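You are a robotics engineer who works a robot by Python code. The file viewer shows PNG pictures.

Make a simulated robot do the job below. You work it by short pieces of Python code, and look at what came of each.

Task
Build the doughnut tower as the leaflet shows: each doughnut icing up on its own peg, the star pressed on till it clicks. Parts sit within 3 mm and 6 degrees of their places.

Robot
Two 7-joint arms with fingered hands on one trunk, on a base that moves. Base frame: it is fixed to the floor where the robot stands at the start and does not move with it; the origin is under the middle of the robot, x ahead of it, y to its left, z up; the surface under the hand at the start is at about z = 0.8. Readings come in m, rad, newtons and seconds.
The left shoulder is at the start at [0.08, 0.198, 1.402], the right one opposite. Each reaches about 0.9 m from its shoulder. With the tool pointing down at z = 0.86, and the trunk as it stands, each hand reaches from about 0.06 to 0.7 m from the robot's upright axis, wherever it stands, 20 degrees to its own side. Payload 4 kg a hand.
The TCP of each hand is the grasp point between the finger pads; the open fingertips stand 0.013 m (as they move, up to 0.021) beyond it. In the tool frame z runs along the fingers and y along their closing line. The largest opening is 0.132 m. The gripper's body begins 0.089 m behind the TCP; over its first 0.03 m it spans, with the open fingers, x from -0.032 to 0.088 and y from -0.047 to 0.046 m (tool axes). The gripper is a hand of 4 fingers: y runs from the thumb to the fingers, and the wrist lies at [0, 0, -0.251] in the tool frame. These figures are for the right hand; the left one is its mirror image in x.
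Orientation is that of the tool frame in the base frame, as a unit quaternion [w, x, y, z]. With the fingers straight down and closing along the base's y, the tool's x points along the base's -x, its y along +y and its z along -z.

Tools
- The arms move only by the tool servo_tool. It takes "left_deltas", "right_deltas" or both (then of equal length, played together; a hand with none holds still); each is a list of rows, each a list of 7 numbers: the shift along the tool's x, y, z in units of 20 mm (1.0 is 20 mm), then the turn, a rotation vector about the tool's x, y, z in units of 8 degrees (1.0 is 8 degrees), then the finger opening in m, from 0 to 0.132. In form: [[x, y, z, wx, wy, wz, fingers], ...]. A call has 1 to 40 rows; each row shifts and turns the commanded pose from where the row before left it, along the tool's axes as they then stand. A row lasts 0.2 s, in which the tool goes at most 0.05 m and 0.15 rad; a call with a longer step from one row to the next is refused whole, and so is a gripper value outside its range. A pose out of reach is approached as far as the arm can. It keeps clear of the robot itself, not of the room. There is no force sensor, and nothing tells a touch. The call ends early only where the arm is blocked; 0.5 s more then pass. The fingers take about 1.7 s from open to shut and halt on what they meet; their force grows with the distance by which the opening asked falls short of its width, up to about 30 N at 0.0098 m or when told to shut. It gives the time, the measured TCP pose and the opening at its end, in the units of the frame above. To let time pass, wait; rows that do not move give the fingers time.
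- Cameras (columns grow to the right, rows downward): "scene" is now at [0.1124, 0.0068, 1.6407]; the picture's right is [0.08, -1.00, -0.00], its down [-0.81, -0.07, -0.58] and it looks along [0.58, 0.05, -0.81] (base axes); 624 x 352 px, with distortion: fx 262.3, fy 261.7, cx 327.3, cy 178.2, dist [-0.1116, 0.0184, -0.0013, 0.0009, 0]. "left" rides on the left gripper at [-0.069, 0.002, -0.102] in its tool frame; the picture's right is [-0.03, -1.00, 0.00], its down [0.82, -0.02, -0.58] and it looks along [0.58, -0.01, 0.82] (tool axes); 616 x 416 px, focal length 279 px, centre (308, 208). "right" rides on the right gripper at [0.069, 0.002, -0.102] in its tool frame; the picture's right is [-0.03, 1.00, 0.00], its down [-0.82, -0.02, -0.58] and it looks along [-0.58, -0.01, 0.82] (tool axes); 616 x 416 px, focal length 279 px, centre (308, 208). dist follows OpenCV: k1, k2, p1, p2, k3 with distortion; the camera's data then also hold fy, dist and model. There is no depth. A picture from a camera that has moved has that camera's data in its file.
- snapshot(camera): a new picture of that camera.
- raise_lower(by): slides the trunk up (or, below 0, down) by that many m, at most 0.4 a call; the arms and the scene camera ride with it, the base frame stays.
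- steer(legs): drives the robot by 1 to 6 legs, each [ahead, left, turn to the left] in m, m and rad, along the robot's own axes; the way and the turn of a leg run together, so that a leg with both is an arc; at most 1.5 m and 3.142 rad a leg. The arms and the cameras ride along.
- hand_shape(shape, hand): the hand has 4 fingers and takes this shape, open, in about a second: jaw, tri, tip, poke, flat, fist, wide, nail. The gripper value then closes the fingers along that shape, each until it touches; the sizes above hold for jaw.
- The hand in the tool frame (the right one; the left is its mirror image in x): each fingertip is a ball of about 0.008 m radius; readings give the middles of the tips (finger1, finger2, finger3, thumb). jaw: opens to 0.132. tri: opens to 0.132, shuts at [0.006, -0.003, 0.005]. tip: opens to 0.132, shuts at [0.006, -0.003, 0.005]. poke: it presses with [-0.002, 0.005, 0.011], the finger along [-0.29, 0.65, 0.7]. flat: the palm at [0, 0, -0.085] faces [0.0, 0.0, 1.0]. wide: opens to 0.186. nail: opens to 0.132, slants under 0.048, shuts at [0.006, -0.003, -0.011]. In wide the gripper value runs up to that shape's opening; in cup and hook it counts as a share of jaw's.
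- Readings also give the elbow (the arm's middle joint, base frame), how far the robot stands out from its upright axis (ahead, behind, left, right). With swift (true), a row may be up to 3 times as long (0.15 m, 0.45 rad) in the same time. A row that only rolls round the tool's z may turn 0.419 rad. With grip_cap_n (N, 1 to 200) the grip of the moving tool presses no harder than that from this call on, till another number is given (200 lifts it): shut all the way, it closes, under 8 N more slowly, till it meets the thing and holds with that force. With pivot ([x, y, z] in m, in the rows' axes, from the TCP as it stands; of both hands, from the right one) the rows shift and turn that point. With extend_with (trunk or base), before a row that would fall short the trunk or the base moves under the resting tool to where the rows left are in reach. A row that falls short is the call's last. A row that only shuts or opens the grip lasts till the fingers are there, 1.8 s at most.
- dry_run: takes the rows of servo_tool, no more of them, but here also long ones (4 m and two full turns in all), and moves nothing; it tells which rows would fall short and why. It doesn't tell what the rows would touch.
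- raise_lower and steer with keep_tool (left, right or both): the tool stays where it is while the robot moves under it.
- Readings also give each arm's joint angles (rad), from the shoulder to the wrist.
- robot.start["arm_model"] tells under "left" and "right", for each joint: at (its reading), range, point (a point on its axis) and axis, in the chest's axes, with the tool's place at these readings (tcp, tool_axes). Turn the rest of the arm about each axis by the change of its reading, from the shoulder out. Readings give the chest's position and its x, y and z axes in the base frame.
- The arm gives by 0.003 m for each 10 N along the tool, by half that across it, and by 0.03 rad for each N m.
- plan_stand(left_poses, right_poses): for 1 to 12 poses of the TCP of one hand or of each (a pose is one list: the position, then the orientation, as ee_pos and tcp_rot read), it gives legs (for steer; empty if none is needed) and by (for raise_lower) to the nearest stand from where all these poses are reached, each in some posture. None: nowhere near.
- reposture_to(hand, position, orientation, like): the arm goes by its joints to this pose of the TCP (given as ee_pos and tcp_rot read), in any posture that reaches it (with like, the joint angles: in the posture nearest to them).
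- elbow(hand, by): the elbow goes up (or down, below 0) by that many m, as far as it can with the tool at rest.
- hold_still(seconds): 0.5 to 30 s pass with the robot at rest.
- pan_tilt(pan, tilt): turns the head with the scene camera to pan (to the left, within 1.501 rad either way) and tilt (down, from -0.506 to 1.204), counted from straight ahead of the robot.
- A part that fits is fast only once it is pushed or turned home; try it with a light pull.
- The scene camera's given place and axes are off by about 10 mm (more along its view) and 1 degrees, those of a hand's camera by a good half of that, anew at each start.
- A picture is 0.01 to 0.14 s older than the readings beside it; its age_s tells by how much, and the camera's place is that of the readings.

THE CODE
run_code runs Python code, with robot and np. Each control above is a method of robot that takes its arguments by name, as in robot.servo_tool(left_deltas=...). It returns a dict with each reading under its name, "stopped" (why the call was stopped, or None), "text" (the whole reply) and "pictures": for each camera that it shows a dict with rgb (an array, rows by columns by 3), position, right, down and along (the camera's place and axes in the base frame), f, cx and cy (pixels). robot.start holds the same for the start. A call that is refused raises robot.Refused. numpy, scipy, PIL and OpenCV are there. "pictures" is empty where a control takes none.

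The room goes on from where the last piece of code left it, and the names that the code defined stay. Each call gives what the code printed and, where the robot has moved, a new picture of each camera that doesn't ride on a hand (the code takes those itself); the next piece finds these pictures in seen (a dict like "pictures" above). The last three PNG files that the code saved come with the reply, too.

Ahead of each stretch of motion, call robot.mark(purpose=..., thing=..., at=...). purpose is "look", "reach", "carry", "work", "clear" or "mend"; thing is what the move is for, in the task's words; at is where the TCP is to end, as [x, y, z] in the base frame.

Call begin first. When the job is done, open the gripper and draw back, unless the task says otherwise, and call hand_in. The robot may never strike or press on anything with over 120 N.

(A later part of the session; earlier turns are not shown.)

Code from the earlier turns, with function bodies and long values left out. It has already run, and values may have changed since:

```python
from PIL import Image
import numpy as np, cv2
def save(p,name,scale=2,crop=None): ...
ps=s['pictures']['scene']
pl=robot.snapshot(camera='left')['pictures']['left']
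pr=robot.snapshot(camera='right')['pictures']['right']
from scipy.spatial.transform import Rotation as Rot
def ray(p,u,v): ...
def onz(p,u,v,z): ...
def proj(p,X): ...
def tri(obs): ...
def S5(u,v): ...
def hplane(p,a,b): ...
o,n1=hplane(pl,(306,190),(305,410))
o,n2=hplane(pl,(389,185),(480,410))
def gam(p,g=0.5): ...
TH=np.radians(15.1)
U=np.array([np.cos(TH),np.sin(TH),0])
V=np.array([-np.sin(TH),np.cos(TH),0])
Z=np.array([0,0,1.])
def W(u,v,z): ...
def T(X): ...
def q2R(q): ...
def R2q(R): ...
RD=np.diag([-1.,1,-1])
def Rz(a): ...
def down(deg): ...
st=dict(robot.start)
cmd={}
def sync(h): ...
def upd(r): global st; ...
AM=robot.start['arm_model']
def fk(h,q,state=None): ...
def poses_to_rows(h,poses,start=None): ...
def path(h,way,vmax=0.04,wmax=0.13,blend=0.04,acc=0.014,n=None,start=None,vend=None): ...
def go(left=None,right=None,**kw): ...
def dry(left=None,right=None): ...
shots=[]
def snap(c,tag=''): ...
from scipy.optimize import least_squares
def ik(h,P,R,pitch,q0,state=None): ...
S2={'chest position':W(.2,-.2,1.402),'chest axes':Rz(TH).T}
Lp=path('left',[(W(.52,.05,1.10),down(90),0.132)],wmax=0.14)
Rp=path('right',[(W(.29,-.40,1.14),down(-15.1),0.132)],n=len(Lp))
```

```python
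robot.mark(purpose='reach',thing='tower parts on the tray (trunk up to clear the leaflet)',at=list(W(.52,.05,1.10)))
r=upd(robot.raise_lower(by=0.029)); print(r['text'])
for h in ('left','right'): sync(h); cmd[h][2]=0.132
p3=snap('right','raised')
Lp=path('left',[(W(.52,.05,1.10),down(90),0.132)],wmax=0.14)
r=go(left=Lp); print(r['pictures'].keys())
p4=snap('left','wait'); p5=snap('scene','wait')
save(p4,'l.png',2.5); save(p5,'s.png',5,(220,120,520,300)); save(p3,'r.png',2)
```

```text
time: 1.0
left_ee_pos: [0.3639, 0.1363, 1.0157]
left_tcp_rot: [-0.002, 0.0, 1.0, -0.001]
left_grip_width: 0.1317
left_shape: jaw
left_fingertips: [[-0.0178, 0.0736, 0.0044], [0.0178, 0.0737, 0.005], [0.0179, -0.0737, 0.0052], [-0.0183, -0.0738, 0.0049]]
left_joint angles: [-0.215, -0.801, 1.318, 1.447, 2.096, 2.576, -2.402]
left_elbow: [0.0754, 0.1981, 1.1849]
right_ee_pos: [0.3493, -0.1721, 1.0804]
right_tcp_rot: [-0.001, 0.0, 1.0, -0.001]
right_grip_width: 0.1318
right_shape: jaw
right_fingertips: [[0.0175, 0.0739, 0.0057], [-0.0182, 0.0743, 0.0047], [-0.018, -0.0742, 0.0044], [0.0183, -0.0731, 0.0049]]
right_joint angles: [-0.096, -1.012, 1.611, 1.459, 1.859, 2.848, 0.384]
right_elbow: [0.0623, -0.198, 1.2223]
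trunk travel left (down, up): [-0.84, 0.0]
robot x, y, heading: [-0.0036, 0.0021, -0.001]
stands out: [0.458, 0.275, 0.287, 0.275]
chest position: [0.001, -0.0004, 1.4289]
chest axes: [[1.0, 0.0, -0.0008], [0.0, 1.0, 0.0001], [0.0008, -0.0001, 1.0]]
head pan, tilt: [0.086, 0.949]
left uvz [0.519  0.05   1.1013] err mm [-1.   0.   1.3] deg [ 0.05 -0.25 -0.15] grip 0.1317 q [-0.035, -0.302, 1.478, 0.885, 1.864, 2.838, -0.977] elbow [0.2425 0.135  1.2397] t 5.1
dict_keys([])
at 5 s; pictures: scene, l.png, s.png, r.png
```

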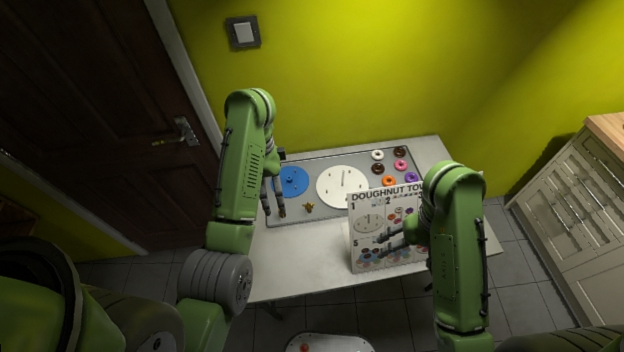

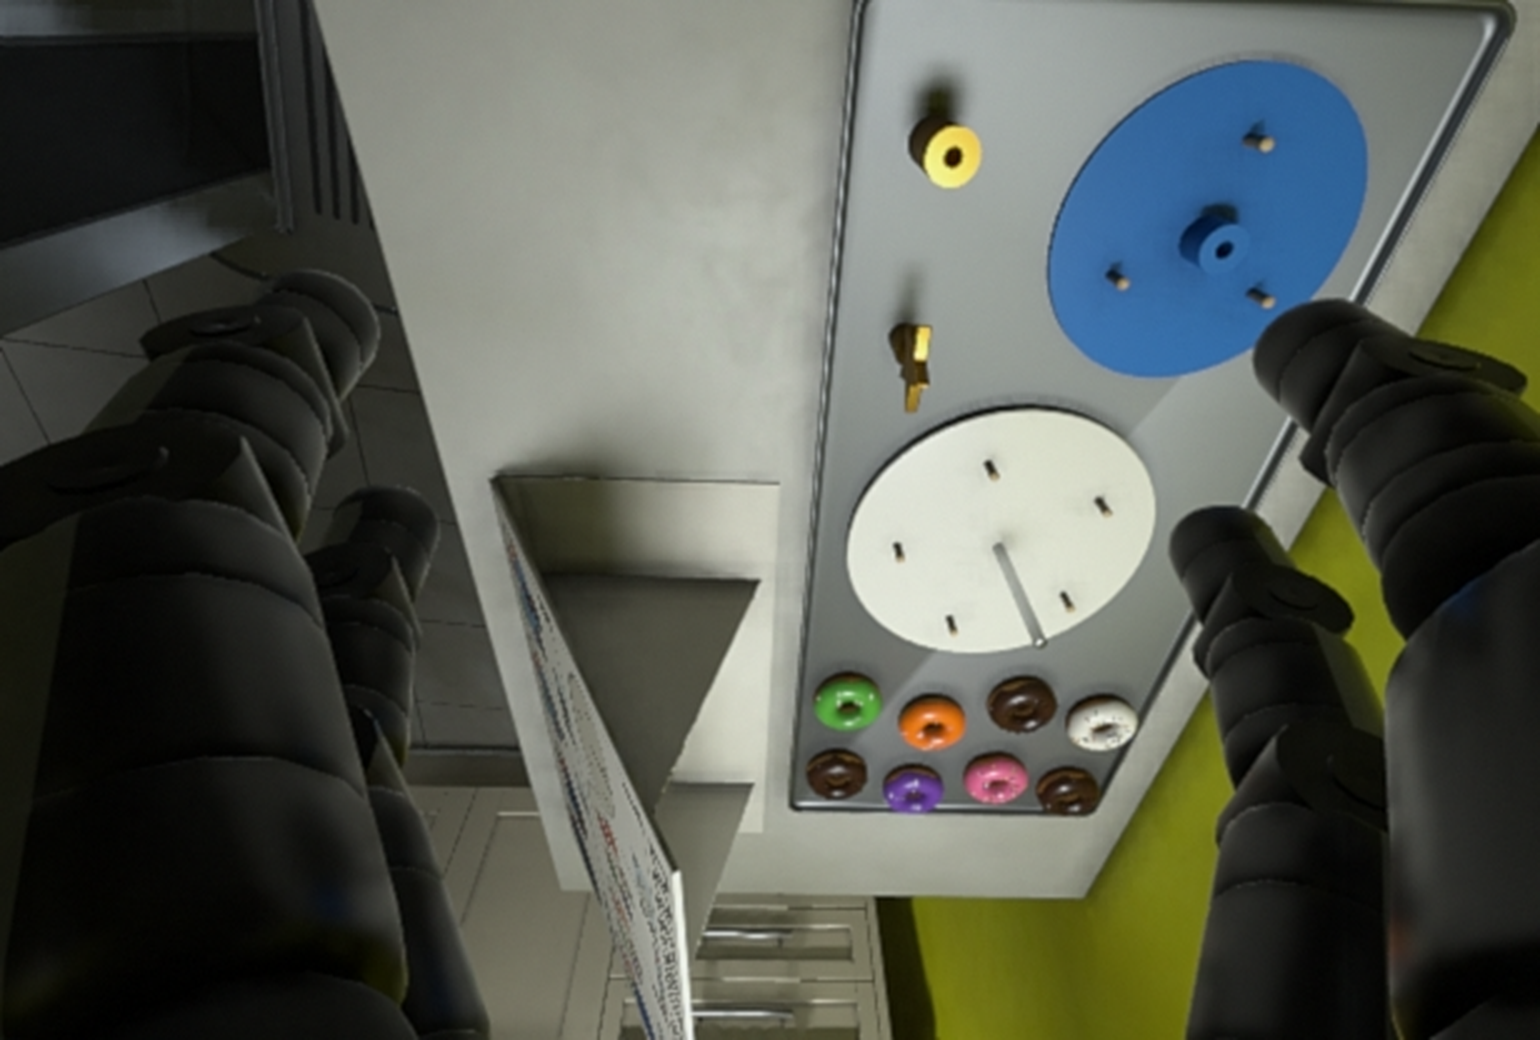

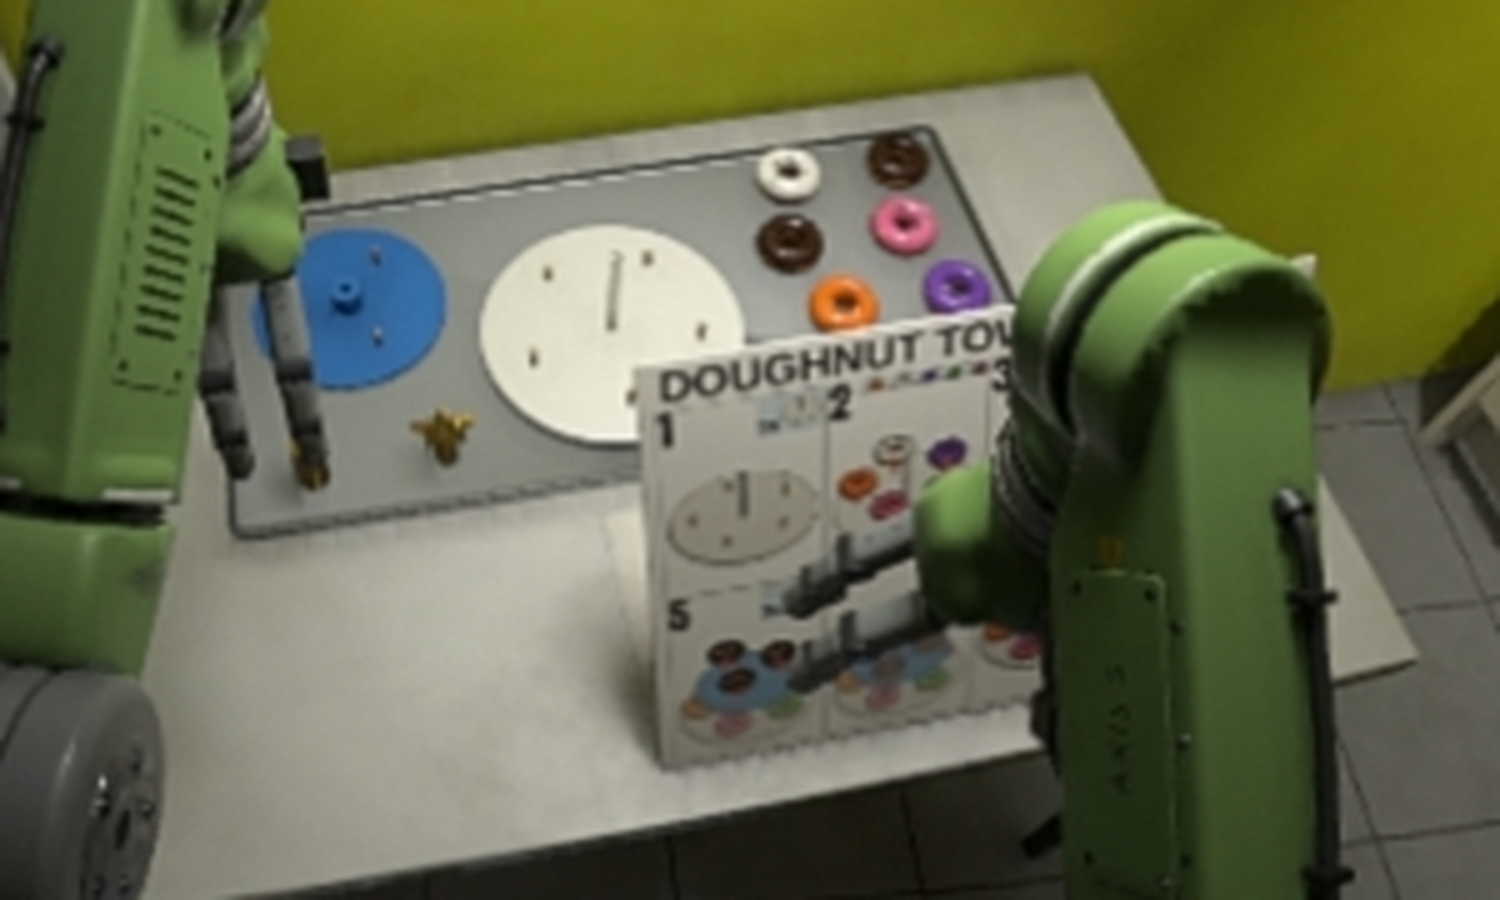

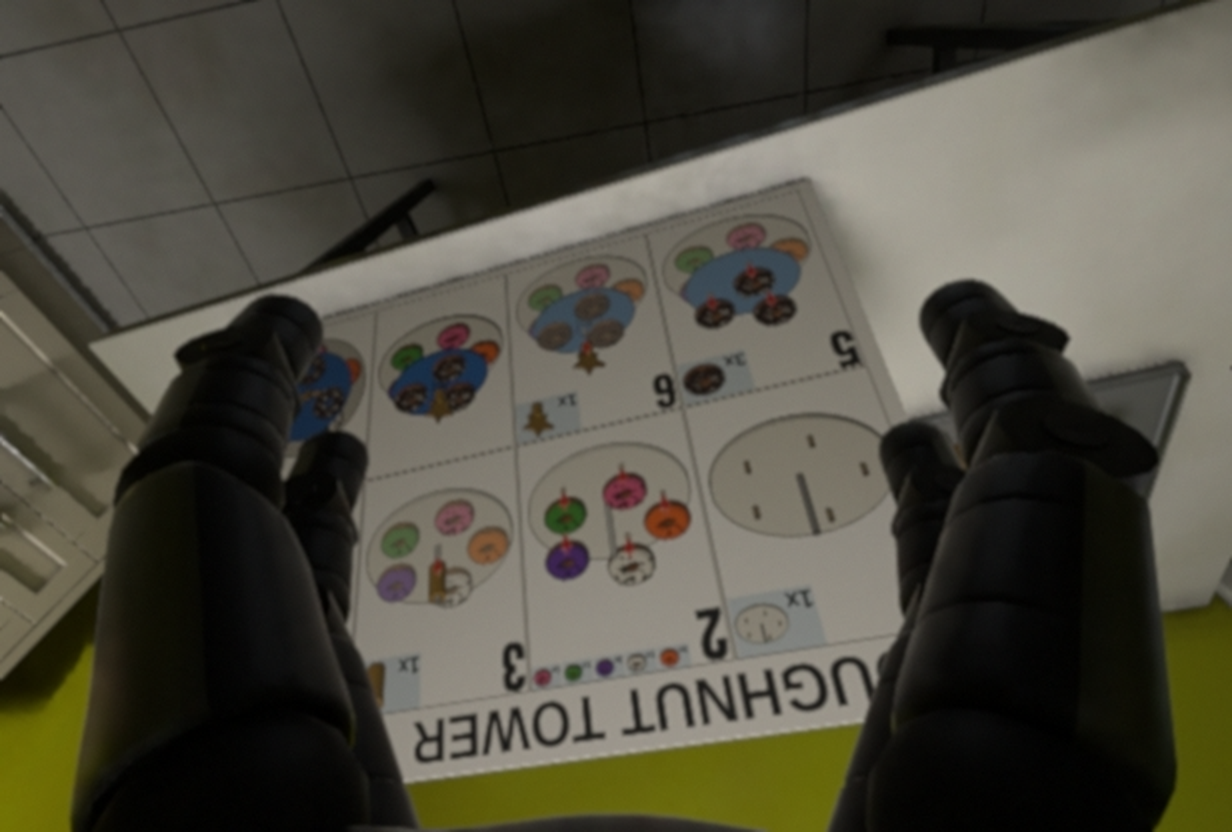

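```python
def L25(u,v): return (u/2.5-0.5,v/2.5-0.5)
pairs={'leafTL':((638,368),(676,872)),'leafBL':((663,768),(494,478)),'footFL':((605,513),(779,483)),
'white':((788,172),(1102,724)),'brown1':((898,160),(1068,792)),'brown2':((790,242),(1021,705)),'pink':((904,224),(996,779)),'orange':((843,302),(932,723)),'purple':((957,287),(913,790)),
'postbase':((611,329),(999,545)),'posttop':((616,256),(1040,642)),'hubtop':((346,291),(1223,250)),
'pegA':((547,272),(1103,506)),'pegB':((648,258),(1067,601)),'pegC':((701,331),(951,624)),'pegE':((533,357),(991,469)),'bp1':((376,250),(1267,301)),'bp2':((378,334),(1123,283)),'tableFR':((1089,72),(1086,899)),'tableNR':((1418,660),(561,890))}
for k,(a,b) in pairs.items():
    X,e=tri([(p5,*S5(*a)),(p4,*L25(*b))]);print(k,T(X),np.round(e[0]*2000,1))
for k,b,z in [('green',(848,703),.82),('brown3',(837,775),.82),('purple',(913,790),.82),('sleevetop',(952,156),.86),('sleevebot',(933,143),.805),('leaf top',(688,1035),1.07),('leaf top',(676,872),1.07),('leaf top',(676,872),1.06)]:
    print(k,T(onz(p4,*L25(*b),z)))
for z in (1.05,1.06,1.07,1.08): print(z,T(onz(ps,*S5(641,335),z)),T(onz(ps,*S5(1338,224),z)),T(onz(p3,403/2,782/2,z)),T(onz(p3,864/2,722/2,z)))
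save(p4,'l.png',7,(300,150,480,340)); save(p4,'l2.png',6,(340,10,570,180))
```

```text
leafTL [ 0.484  -0.1463  1.0603] 5.6
leafBL [ 0.3318 -0.1443  0.7874] 6.1
footFL [ 0.5304 -0.1486  0.7766] 0.9
white [ 0.8158 -0.3711  0.8053] 10.4
brown1 [ 0.8133 -0.4727  0.8044] 11.0
brown2 [ 0.7418 -0.3519  0.8018] 8.6
pink [ 0.7404 -0.4525  0.8056] 8.3
orange [ 0.6696 -0.3751  0.8049] 4.2
purple [ 0.6665 -0.473   0.8057] 4.1
postbase [ 0.6906 -0.1877  0.7897] 9.9
posttop [ 0.6873 -0.1854  0.8928] 9.5
hubtop [0.7808 0.0216 0.7745] 14.0
pegA [ 0.7511 -0.1454  0.7988] 11.4
pegB [ 0.7473 -0.23    0.803 ] 11.2
pegC [ 0.6642 -0.2546  0.8053] 7.1
pegE [ 0.6704 -0.1198  0.795 ] 7.5
bp1 [ 0.8165 -0.0072  0.7789] 13.7
bp2 [ 0.733  -0.0005  0.7692] 9.8
tableFR [ 0.9022 -0.7048  0.7897] 12.2
tableNR [ 0.2944 -0.7019  0.7892] 1.5
green [ 0.5922 -0.3341  0.82  ]
brown3 [ 0.5908 -0.4322  0.82  ]
purple [ 0.6631 -0.454   0.82  ]
sleevetop [0.5985 0.0755 0.86  ]
sleevebot [0.6011 0.0741 0.805 ]
leaf top [ 0.4855 -0.2832  1.07  ]
leaf top [ 0.4879 -0.132   1.07  ]
leaf top [ 0.4858 -0.1508  1.06  ]
1.05 [ 0.4882 -0.147   1.05  ] [ 0.4901 -0.5785  1.05  ] [ 0.5137 -0.4438  1.05  ] [ 0.5173 -0.2024  1.05  ]
1.06 [ 0.4818 -0.1449  1.06  ] [ 0.4837 -0.5691  1.06  ] [ 0.4918 -0.4282  1.06  ] [ 0.4951 -0.2051  1.06  ]
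1.07 [ 0.4754 -0.1428  1.07  ] [ 0.4772 -0.5597  1.07  ] [ 0.4699 -0.4127  1.07  ] [ 0.4729 -0.2078  1.07  ]
1.08 [ 0.469  -0.1407  1.08  ] [ 0.4708 -0.5502  1.08  ] [ 0.448  -0.3971  1.08  ] [ 0.4508 -0.2105  1.08  ]
at 5 s; pictures: l.png, l2.png
```

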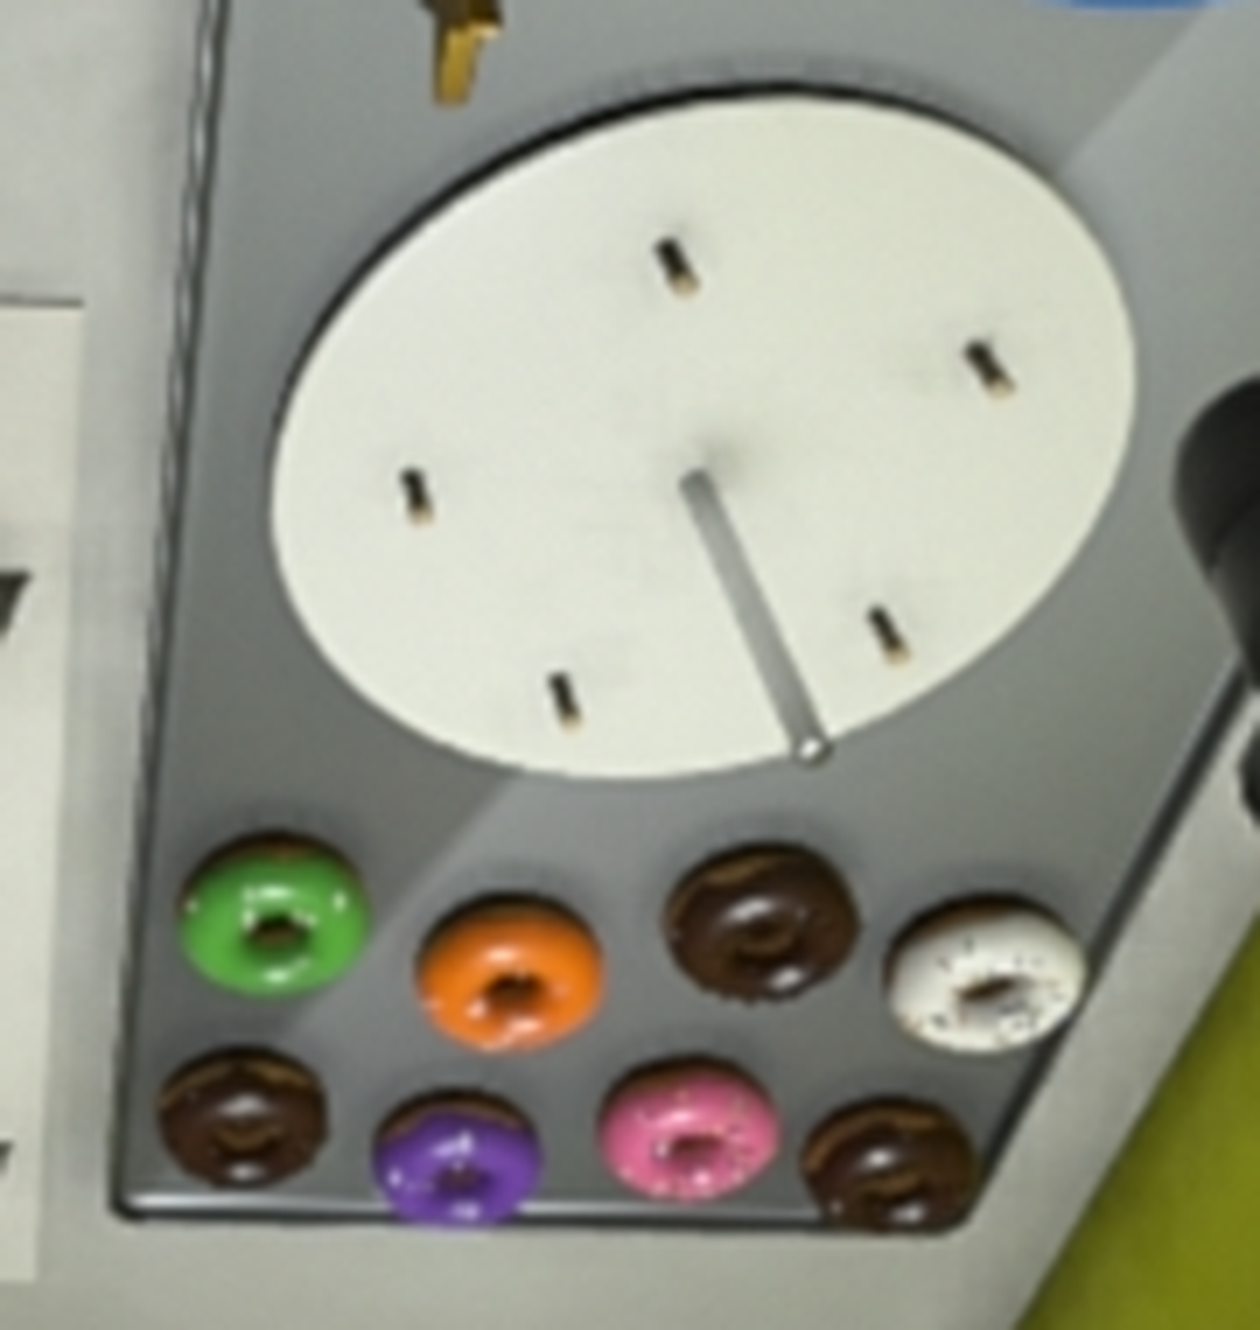

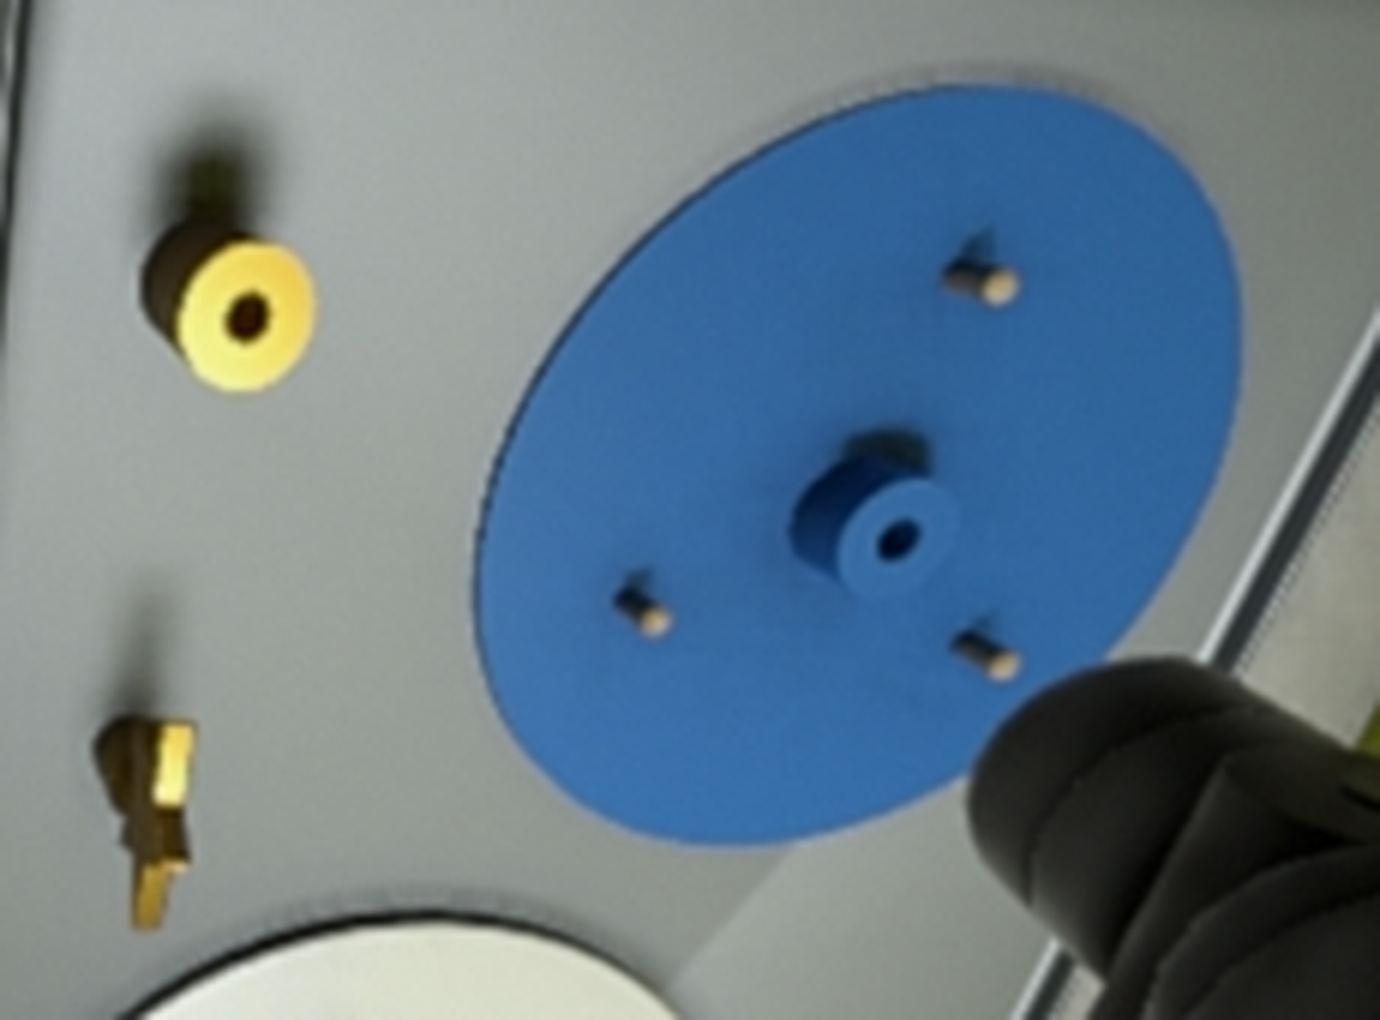

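```python
def planar(q2,q3,q4):
    q=np.array(AM['left']['at']);q[0]=0;q[1:4]=q2,q3,q4
    pts,_,_,_=fk('left',q,{'chest position':np.zeros(3),'chest axes':np.eye(3)})
    return (pts-pts[1])[:,[0,2]][1:6]
def posture(r,drop,phi):
    best=None
    def f(x): return planar(x[0],x[1],phi-x[0]-x[1])[-1]-[r,-drop]
    s=least_squares(f,[-.3,1.0]);q2,q3=s.x;q4=phi-q2-q3
    ok=s.cost<1e-9 and -1.15<q2<2.16 and -.45<q3<1.65 and .04<q4<2.56
    return ok,(q2,q3,q4)
tab={}
for r in np.arange(.2,.54,.02):
    ok=[(phi,posture(r,.366,phi)) for phi in np.arange(.8,2.1,.02)];ok=[o for o in ok if o[1][0]]
    if ok: tab[round(r,2)]=(ok[0][0],ok[-1][0]);print(round(r,2),'slope max',round(90-np.degrees(ok[0][0]),1),'min',round(90-np.degrees(ok[-1][0]),1),np.round(ok[0][1][1],2))
```

```text
0.2 slope max 21.2 min 1.8 [-1.14  1.42  0.92]
0.22 slope max 25.8 min 0.6 [-1.13  1.64  0.61]
0.24 slope max 24.7 min -0.5 [-1.04  1.62  0.56]
0.26 slope max 24.7 min -0.5 [-0.95  1.63  0.46]
0.28 slope max 24.7 min -0.5 [-0.85  1.62  0.37]
0.3 slope max 25.8 min -1.7 [-0.74  1.64  0.22]
0.32 slope max 27.0 min -1.7 [-0.62  1.63  0.09]
0.34 slope max 25.8 min -0.5 [-0.51  1.55  0.08]
0.36 slope max 24.7 min -0.5 [-0.41  1.46  0.09]
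0.38 slope max 24.7 min 0.6 [-0.29  1.38  0.05]
0.4 slope max 23.5 min 1.8 [-0.19  1.27  0.07]
0.42 slope max 23.5 min 2.9 [-0.07  1.17  0.06]
0.44 slope max 23.5 min 4.1 [0.05 1.05 0.06]
0.46 slope max 23.5 min 6.3 [0.17 0.92 0.07]
0.48 slope max 24.7 min 8.6 [0.32 0.77 0.06]
0.5 slope max 25.8 min 12.1 [0.48 0.58 0.07]
0.52 slope max 29.3 min 17.8 [0.71 0.3  0.05]
at 5 s; pictures: none, as the robot has not moved
```

```python
from PIL import ImageDraw
def overlay(p,name,scale,crop,pts=(),circs=(),lines=(),g=1):
    im=Image.fromarray(gam(p,g)['rgb']).crop(crop);im=im.resize((int(im.width*scale),int(im.height*scale)),Image.BICUBIC);d=ImageDraw.Draw(im)
    f=lambda uv:((uv[0]+.5-crop[0])*scale,(uv[1]+.5-crop[1])*scale)
    for X in pts:
        x,y=f(proj(p,X)[0]);d.line([x-5,y,x+5,y],fill='red');d.line([x,y-5,x,y+5],fill='red')
    for L in lines: d.line([f(a) for a in proj(p,np.array(L))],fill='cyan')
    for c,r,*n in circs:
        n=np.array(n[0]) if n else Z
        a=np.cross(n,[1,0.1,0.2]);a/=np.linalg.norm(a);b=np.cross(n,a)
        d.line([f(uv) for uv in proj(p,np.array([c+r*(a*np.cos(t)+b*np.sin(t)) for t in np.linspace(0,2*np.pi,60)]))],fill='magenta')
    im.save(name)
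cs=[];ls=[]
for h in('left','right'):
    pts,axs,tcp,Rt=fk(h,st[h+'_joint angles']);ls.append(list(pts[2:])+[tcp])
    for X in [pts[3],pts[4],(pts[4]+pts[5])/2,pts[5],pts[6]]:
        n=X-p5['position'];cs.append((X,0.04,n/np.linalg.norm(n)))
overlay(p5,'s.png',4,(150,70,520,352),circs=cs,lines=ls)
print(st['chest position'],st['trunk travel left (down, up)'])
print('col foot right',tri([(pl,389,183),(p4,*L25(292,232))]))
save(gam(p4),'l.png',5,(0,0,200,160))
```

```text
[0.0019, -0.0001, 1.4337] [-0.84, 0.0]
col foot right (array([-0.4046, -0.3754, -0.37  ]), [np.float64(0.0001782711302113482), np.float64(0.00017827113021137318)])
at 5 s; pictures: s.png, l.png
```

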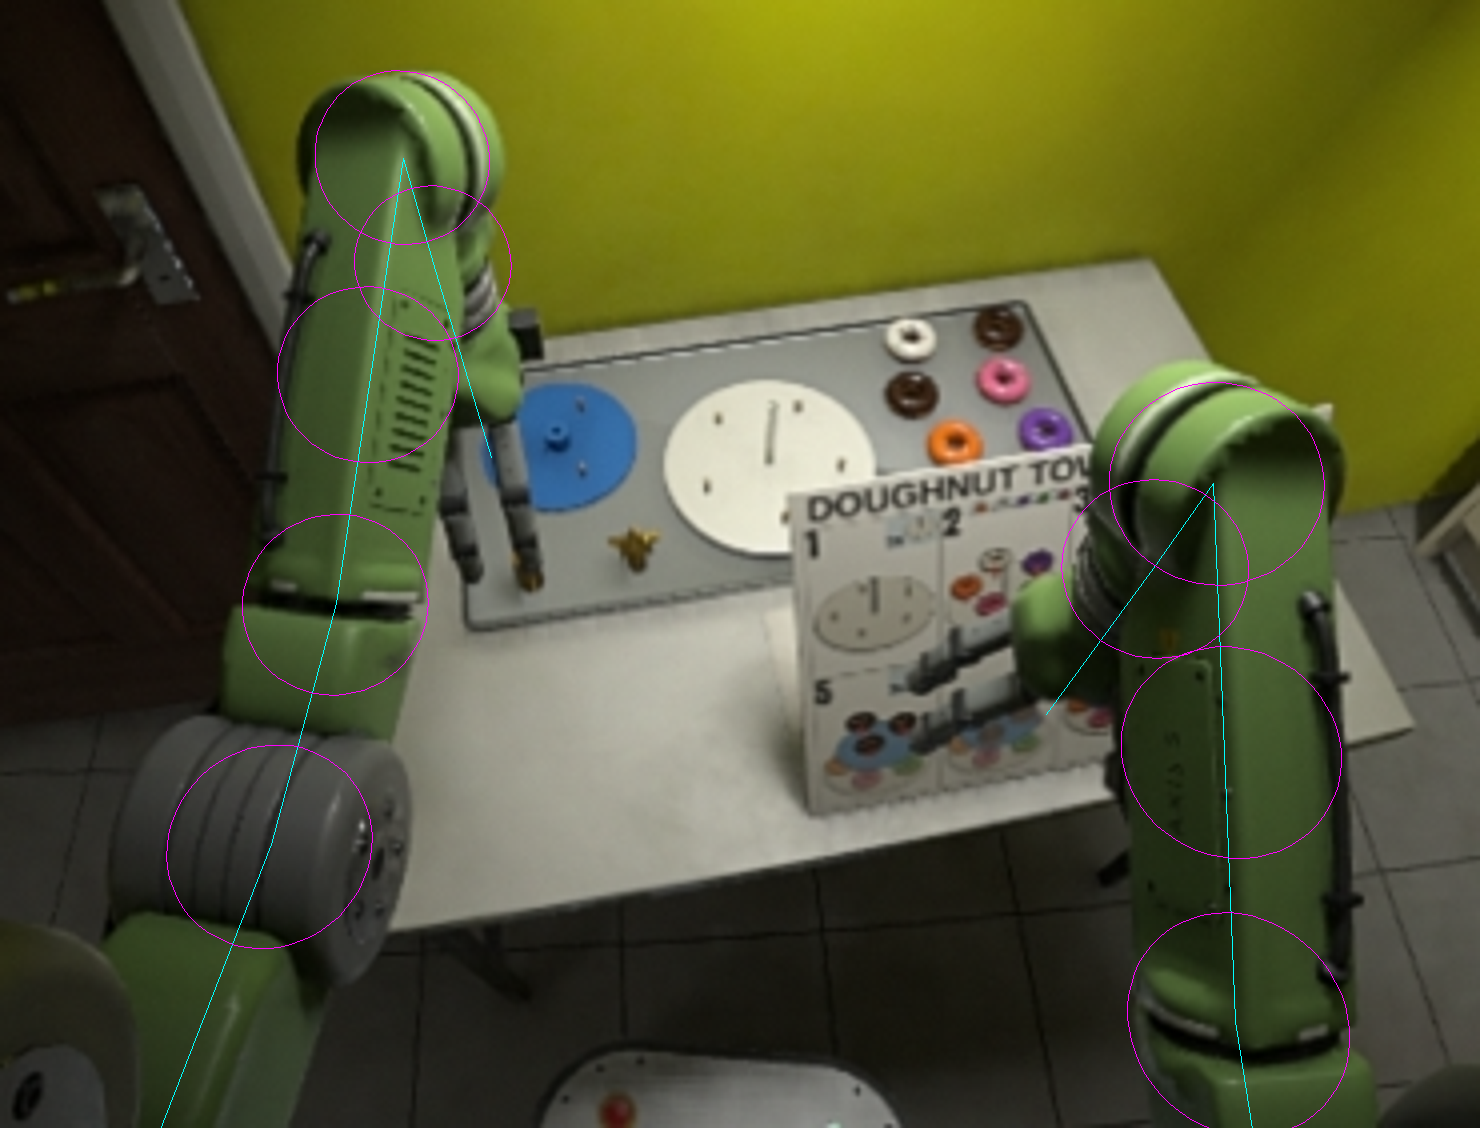

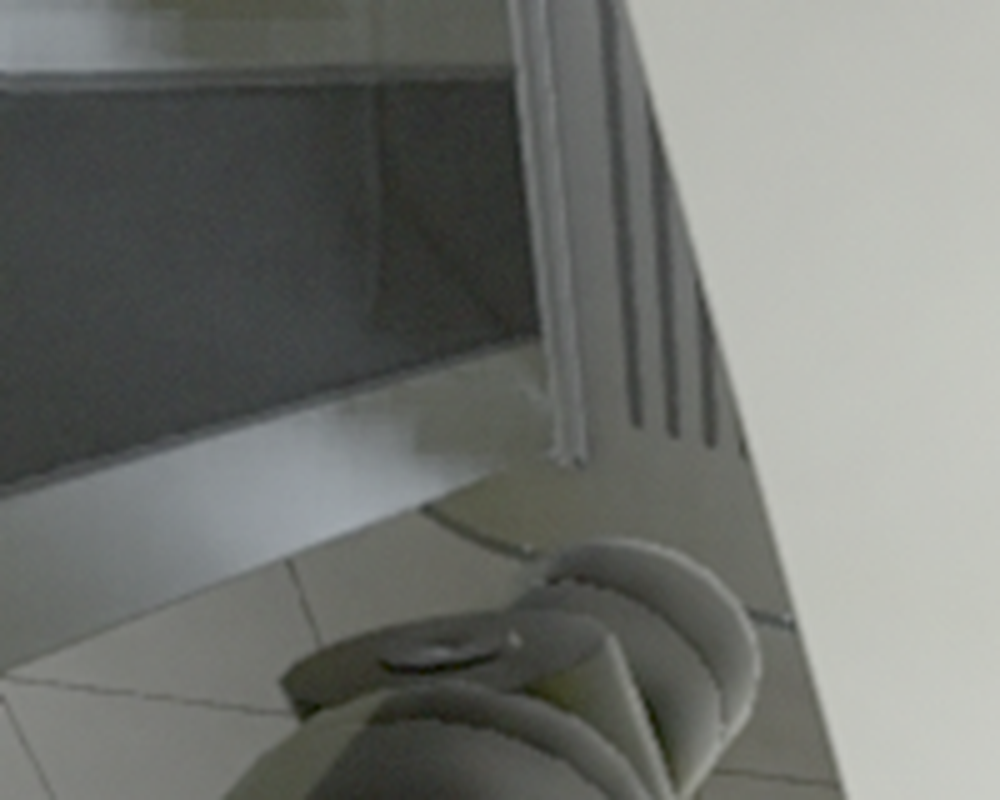

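```python
for p,a,b in [(pl,((328,187),(351,415)),((369,187),(441,415))),(p4,((0,17.5),(102,13.5)),((0,97),(107,67)))]:
    o,n1=hplane(p,*a);o,n2=hplane(p,*b)
    for x in (-.1,-.05,-.03,0,.03): print(x,np.round([o[1]-(n[0]*(x-o[0])+n[2]*(0.8-o[2]))/n[1] for n in (n1,n2)],3))
o,n=hplane(p4,(0,133),(100,94));print([ (x,round(o[1]-(n[0]*(x-o[0])+n[2]*(0.8-o[2]))/n[1],3)) for x in (-.05,-.03,0)])
D={'white':(.810,-.369),'brown1':(.808,-.470),'brown2':(.738,-.35),'pink':(.737,-.45),'orange':(.667,-.373),'purple':(.666,-.47),'green':(.594,-.345),'brown3':(.593,-.446)}
def seg_clear(A,B):
    t=np.linspace(0,1,40)[:,None];X=T(A+(B-A)*t)
    # leaflet board from (0.332,0.795) to (0.483,1.062), v in [-0.57,-0.145]
    a=np.array([.332,.795]);b=np.array([.483,1.062]);P=X[:,[0,2]]
    s=np.clip((P-a)@(b-a)/((b-a)@(b-a)),0,1);d=np.linalg.norm(P-(a+s[:,None]*(b-a)),axis=1)
    dv=np.maximum(0,np.maximum(X[:,1]+.145,-.57-X[:,1]))
    return np.hypot(d,dv).min()
def clear(h,q,state=None):
    pts,axs,tcp,Rt=fk(h,q,state);sg=-1 if h=='left' else 1
    return dict(up=seg_clear(pts[2],pts[3])-.06,el=min(seg_clear(pts[3],pts[3])-.065,seg_clear(pts[3],pts[4])-.045),fore=seg_clear(pts[4],pts[5])-.04,wr=seg_clear(pts[5],tcp-Rt[:,2]*.1)-.048,cam=seg_clear(tcp+Rt@[sg*.075,0,-.105],tcp)-.025)
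def stand(us,vs,hd,z=1.431):
    h=np.radians(hd);A=np.array([us,vs])-Rz(h)[:2,:2]@[.079,.198]
    return {'chest position':W(A[0],A[1],z),'chest axes':Rz(TH+h).T},A
for us,vs in [(.385,-.17),(.385,-.14),(.385,-.11),(.36,-.14)]:
    S2,A=stand(us,vs,-42);print('shoulder',us,vs,'axis',A)
    for k,(u,v) in D.items():
        out=[]
        for z in (1.431,1.40,1.37):
            S2['chest position'][2]=z
            q,e=ik('left',W(u,v,.812),down(0),0.9,[0,0,1.2,.2,2.6,1.5,-1],S2)
            if e<0.003: break
        print('  ',k,z,round(e,3),q.round(2),{a:round(b,3) for a,b in clear('left',q,S2).items()})
```

```text
-0.1 [ 0.052 -0.096]
-0.05 [ 0.06  -0.074]
-0.03 [ 0.063 -0.066]
0 [ 0.068 -0.053]
0.03 [ 0.073 -0.04 ]
-0.1 [ 0.068 -0.069]
-0.05 [ 0.084 -0.041]
-0.03 [ 0.091 -0.03 ]
0 [ 0.101 -0.013]
0.03 [0.111 0.004]
[(-0.05, np.float64(-0.104)), (-0.03, np.float64(-0.091)), (0, np.float64(-0.07))]
shoulder 0.385 -0.17 axis [ 0.1938 -0.2643]
   white 1.431 0.0 [ 0.3   0.25  0.85  0.03  2.76  1.34 -1.51] {'up': np.float64(0.121), 'el': np.float64(0.121), 'fore': np.float64(0.14), 'wr': np.float64(0.279), 'cam': np.float64(0.383)}
   brown1 1.431 0.0 [ 0.12  0.72  0.29  0.03  2.8   1.23 -1.3 ] {'up': np.float64(0.159), 'el': np.float64(0.158), 'fore': np.float64(0.167), 'wr': np.float64(0.277), 'cam': np.float64(0.381)}
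   brown2 1.431 0.0 [ 0.26 -0.19  1.3   0.03  2.76  1.35 -1.48] {'up': np.float64(0.103), 'el': np.float64(0.079), 'fore': np.float64(0.084), 'wr': np.float64(0.207), 'cam': np.float64(0.32)}
   pink 1.431 0.0 [ 0.06  0.12  0.99  0.03  2.76  1.35 -1.28] {'up': np.float64(0.107), 'el': np.float64(0.092), 'fore': np.float64(0.097), 'wr': np.float64(0.206), 'cam': np.float64(0.319)}
   orange 1.431 0.0 [ 0.11 -0.46  1.53  0.03  2.78  1.31 -1.31] {'up': np.float64(0.112), 'el': np.float64(0.055), 'fore': np.float64(0.058), 'wr': np.float64(0.136), 'cam': np.float64(0.258)}
   purple 1.431 0.0 [-0.08 -0.11  1.22  0.03  2.76  1.35 -1.14] {'up': np.float64(0.1), 'el': np.float64(0.057), 'fore': np.float64(0.062), 'wr': np.float64(0.135), 'cam': np.float64(0.257)}
   green 1.431 0.0 [ 0.04 -0.88  1.66  0.34  2.77  1.32 -1.24] {'up': np.float64(0.129), 'el': np.float64(0.053), 'fore': np.float64(0.021), 'wr': np.float64(0.063), 'cam': np.float64(0.195)}
   brown3 1.431 0.0 [-0.19 -0.47  1.54  0.03  2.78  1.3  -1.01] {'up': np.float64(0.116), 'el': np.float64(0.049), 'fore': np.float64(0.031), 'wr': np.float64(0.062), 'cam': np.float64(0.194)}
shoulder 0.385 -0.14 axis [ 0.1938 -0.2343]
   white 1.431 0.0 [ 0.24  0.35  0.74  0.03  2.77  1.33 -1.45] {'up': np.float64(0.128), 'el': np.float64(0.128), 'fore': np.float64(0.146), 'wr': np.float64(0.279), 'cam': np.float64(0.383)}
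   brown1 1.4 0.001 [ 0.07  0.74  0.35  0.03  2.77  1.32 -1.28] {'up': np.float64(0.138), 'el': np.float64(0.141), 'fore': np.float64(0.16), 'wr': np.float64(0.277), 'cam': np.float64(0.381)}
   brown2 1.431 0.0 [ 0.2  -0.11  1.22  0.03  2.76  1.35 -1.42] {'up': np.float64(0.103), 'el': np.float64(0.082), 'fore': np.float64(0.087), 'wr': np.float64(0.207), 'cam': np.float64(0.32)}
   pink 1.431 0.0 [ 0.01  0.25  0.85  0.03  2.76  1.34 -1.23] {'up': np.float64(0.113), 'el': np.float64(0.098), 'fore': np.float64(0.103), 'wr': np.float64(0.206), 'cam': np.float64(0.319)}
   orange 1.431 0.0 [ 0.04 -0.36  1.45  0.03  2.77  1.32 -1.25] {'up': np.float64(0.107), 'el': np.float64(0.054), 'fore': np.float64(0.058), 'wr': np.float64(0.136), 'cam': np.float64(0.258)}
   purple 1.431 0.0 [-0.13  0.02  1.09  0.03  2.76  1.36 -1.09] {'up': np.float64(0.1), 'el': np.float64(0.06), 'fore': np.float64(0.065), 'wr': np.float64(0.135), 'cam': np.float64(0.257)}
   green 1.431 0.0 [-0.04 -0.77  1.66  0.21  2.78  1.3  -1.16] {'up': np.float64(0.125), 'el': np.float64(0.052), 'fore': np.float64(0.025), 'wr': np.float64(0.063), 'cam': np.float64(0.195)}
   brown3 1.431 0.0 [-0.24 -0.34  1.43  0.03  2.77  1.33 -0.97] {'up': np.float64(0.109), 'el': np.float64(0.046), 'fore': np.float64(0.032), 'wr': np.float64(0.062), 'cam': np.float64(0.194)}
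shoulder 0.385 -0.11 axis [ 0.1938 -0.2043]
   white 1.431 0.0 [ 0.19  0.48  0.59  0.03  2.78  1.3  -1.39] {'up': np.float64(0.137), 'el': np.float64(0.137), 'fore': np.float64(0.154), 'wr': np.float64(0.279), 'cam': np.float64(0.383)}
   brown1 1.37 0.001 [ 0.03  0.81  0.32  0.03  2.75  1.38 -1.26] {'up': np.float64(0.123), 'el': np.float64(0.132), 'fore': np.float64(0.158), 'wr': np.float64(0.277), 'cam': np.float64(0.381)}
   brown2 1.431 0.0 [ 0.14 -0.02  1.13  0.03  2.76  1.36 -1.36] {'up': np.float64(0.104), 'el': np.float64(0.086), 'fore': np.float64(0.091), 'wr': np.float64(0.207), 'cam': np.float64(0.32)}
   pink 1.431 0.0 [-0.03  0.4   0.68  0.03  2.77  1.32 -1.17] {'up': np.float64(0.121), 'el': np.float64(0.106), 'fore': np.float64(0.111), 'wr': np.float64(0.206), 'cam': np.float64(0.319)}
   orange 1.431 0.0 [-0.02 -0.25  1.35  0.03  2.76  1.34 -1.2 ] {'up': np.float64(0.103), 'el': np.float64(0.055), 'fore': np.float64(0.06), 'wr': np.float64(0.136), 'cam': np.float64(0.258)}
   purple 1.431 0.0 [-0.17  0.17  0.94  0.03  2.76  1.35 -1.04] {'up': np.float64(0.102), 'el': np.float64(0.065), 'fore': np.float64(0.07), 'wr': np.float64(0.135), 'cam': np.float64(0.257)}
   green 1.431 0.0 [-0.11 -0.63  1.66  0.05  2.79  1.27 -1.08] {'up': np.float64(0.126), 'el': np.float64(0.055), 'fore': np.float64(0.031), 'wr': np.float64(0.063), 'cam': np.float64(0.195)}
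   brown3 1.431 0.0 [-0.28 -0.2   1.31  0.03  2.76  1.35 -0.93] {'up': np.float64(0.104), 'el': np.float64(0.044), 'fore': np.float64(0.033), 'wr': np.float64(0.062), 'cam': np.float64(0.194)}
shoulder 0.36 -0.14 axis [ 0.1688 -0.2343]
   white 1.431 0.0 [ 0.26  0.55  0.51  0.03  2.78  1.28 -1.46] {'up': np.float64(0.138), 'el': np.float64(0.136), 'fore': np.float64(0.15), 'wr': np.float64(0.279), 'cam': np.float64(0.383)}
   brown1 1.37 0.001 [ 0.1   0.83  0.3   0.03  2.75  1.38 -1.33] {'up': np.float64(0.12), 'el': np.float64(0.126), 'fore': np.float64(0.151), 'wr': np.float64(0.277), 'cam': np.float64(0.381)}
   brown2 1.431 0.0 [ 0.23  0.01  1.1   0.03  2.76  1.36 -1.45] {'up': np.float64(0.101), 'el': np.float64(0.079), 'fore': np.float64(0.084), 'wr': np.float64(0.207), 'cam': np.float64(0.32)}
   pink 1.431 0.0 [ 0.05  0.39  0.69  0.03  2.77  1.32 -1.25] {'up': np.float64(0.116), 'el': np.float64(0.098), 'fore': np.float64(0.103), 'wr': np.float64(0.206), 'cam': np.float64(0.319)}
   orange 1.431 0.0 [ 0.08 -0.25  1.35  0.03  2.76  1.34 -1.3 ] {'up': np.float64(0.105), 'el': np.float64(0.05), 'fore': np.float64(0.054), 'wr': np.float64(0.136), 'cam': np.float64(0.258)}
   purple 1.431 0.0 [-0.09  0.12  0.99  0.03  2.76  1.35 -1.13] {'up': np.float64(0.1), 'el': np.float64(0.058), 'fore': np.float64(0.063), 'wr': np.float64(0.135), 'cam': np.float64(0.257)}
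   green 1.431 0.0 [ 0.02 -0.66  1.66  0.08  2.79  1.28 -1.21] {'up': np.float64(0.133), 'el': np.float64(0.057), 'fore': np.float64(0.025), 'wr': np.float64(0.063), 'cam': np.float64(0.195)}
   brown3 1.431 0.0 [-0.19 -0.26  1.36  0.03  2.76  1.34 -1.03] {'up': np.float64(0.11), 'el': np.float64(0.044), 'fore': np.float64(0.028), 'wr': np.float64(0.062), 'cam': np.float64(0.194)}
at 5 s; pictures: none, as the robot has not moved
```

```python
robot.mark(purpose='reach',thing='doughnuts (drive up to the table, reading the leaflet on the way)',at=list(W(.68,-.45,1.10)))
r=upd(robot.steer(legs=[[0.104,-0.0476,-0.164]])); print(r['text'])
for h in ('left','right'): sync(h); cmd[h][2]=0.132
p6=snap('right','mid');p7=snap('left','mid');p8=snap('scene','mid')
Image.fromarray(p6['rgb']).rotate(180).crop((110,0,510,400)).resize((1400,1400),Image.BICUBIC).save('r.png'); save(p7,'l.png',2.5)
```

```text
time: 7.0
left_ee_pos: [0.6147, 0.0438, 1.0996]
left_tcp_rot: [-0.002, 0.74, -0.673, 0.0]
left_grip_width: 0.1317
left_shape: jaw
left_fingertips: [[-0.0178, 0.0736, 0.0044], [0.0178, 0.0737, 0.005], [0.0179, -0.0737, 0.0052], [-0.0183, -0.0738, 0.0049]]
left_joint angles: [-0.037, -0.307, 1.482, 0.887, 1.862, 2.84, -0.977]
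left_elbow: [0.329, 0.1003, 1.2393]
right_ee_pos: [0.4186, -0.2859, 1.0798]
right_tcp_rot: [-0.001, 0.083, 0.997, 0.001]
right_grip_width: 0.1318
right_shape: jaw
right_fingertips: [[0.0175, 0.0739, 0.0057], [-0.0182, 0.0743, 0.0047], [-0.018, -0.0742, 0.0044], [0.0183, -0.0731, 0.0049]]
right_joint angles: [-0.094, -1.004, 1.585, 1.475, 1.868, 2.84, 0.391]
right_elbow: [0.1309, -0.2619, 1.225]
trunk travel left (down, up): [-0.842, -0.002]
robot x, y, heading: [0.0976, -0.0555, -0.163]
stands out: [0.577, 0.275, 0.275, 0.275]
chest position: [0.1073, -0.0598, 1.4335]
chest axes: [[0.9863, -0.1647, -0.0037], [0.1647, 0.9863, 0.0012], [0.0035, -0.0018, 1.0]]
head pan, tilt: [0.086, 0.949]
at 7 s; pictures: scene, r.png, l.png
```

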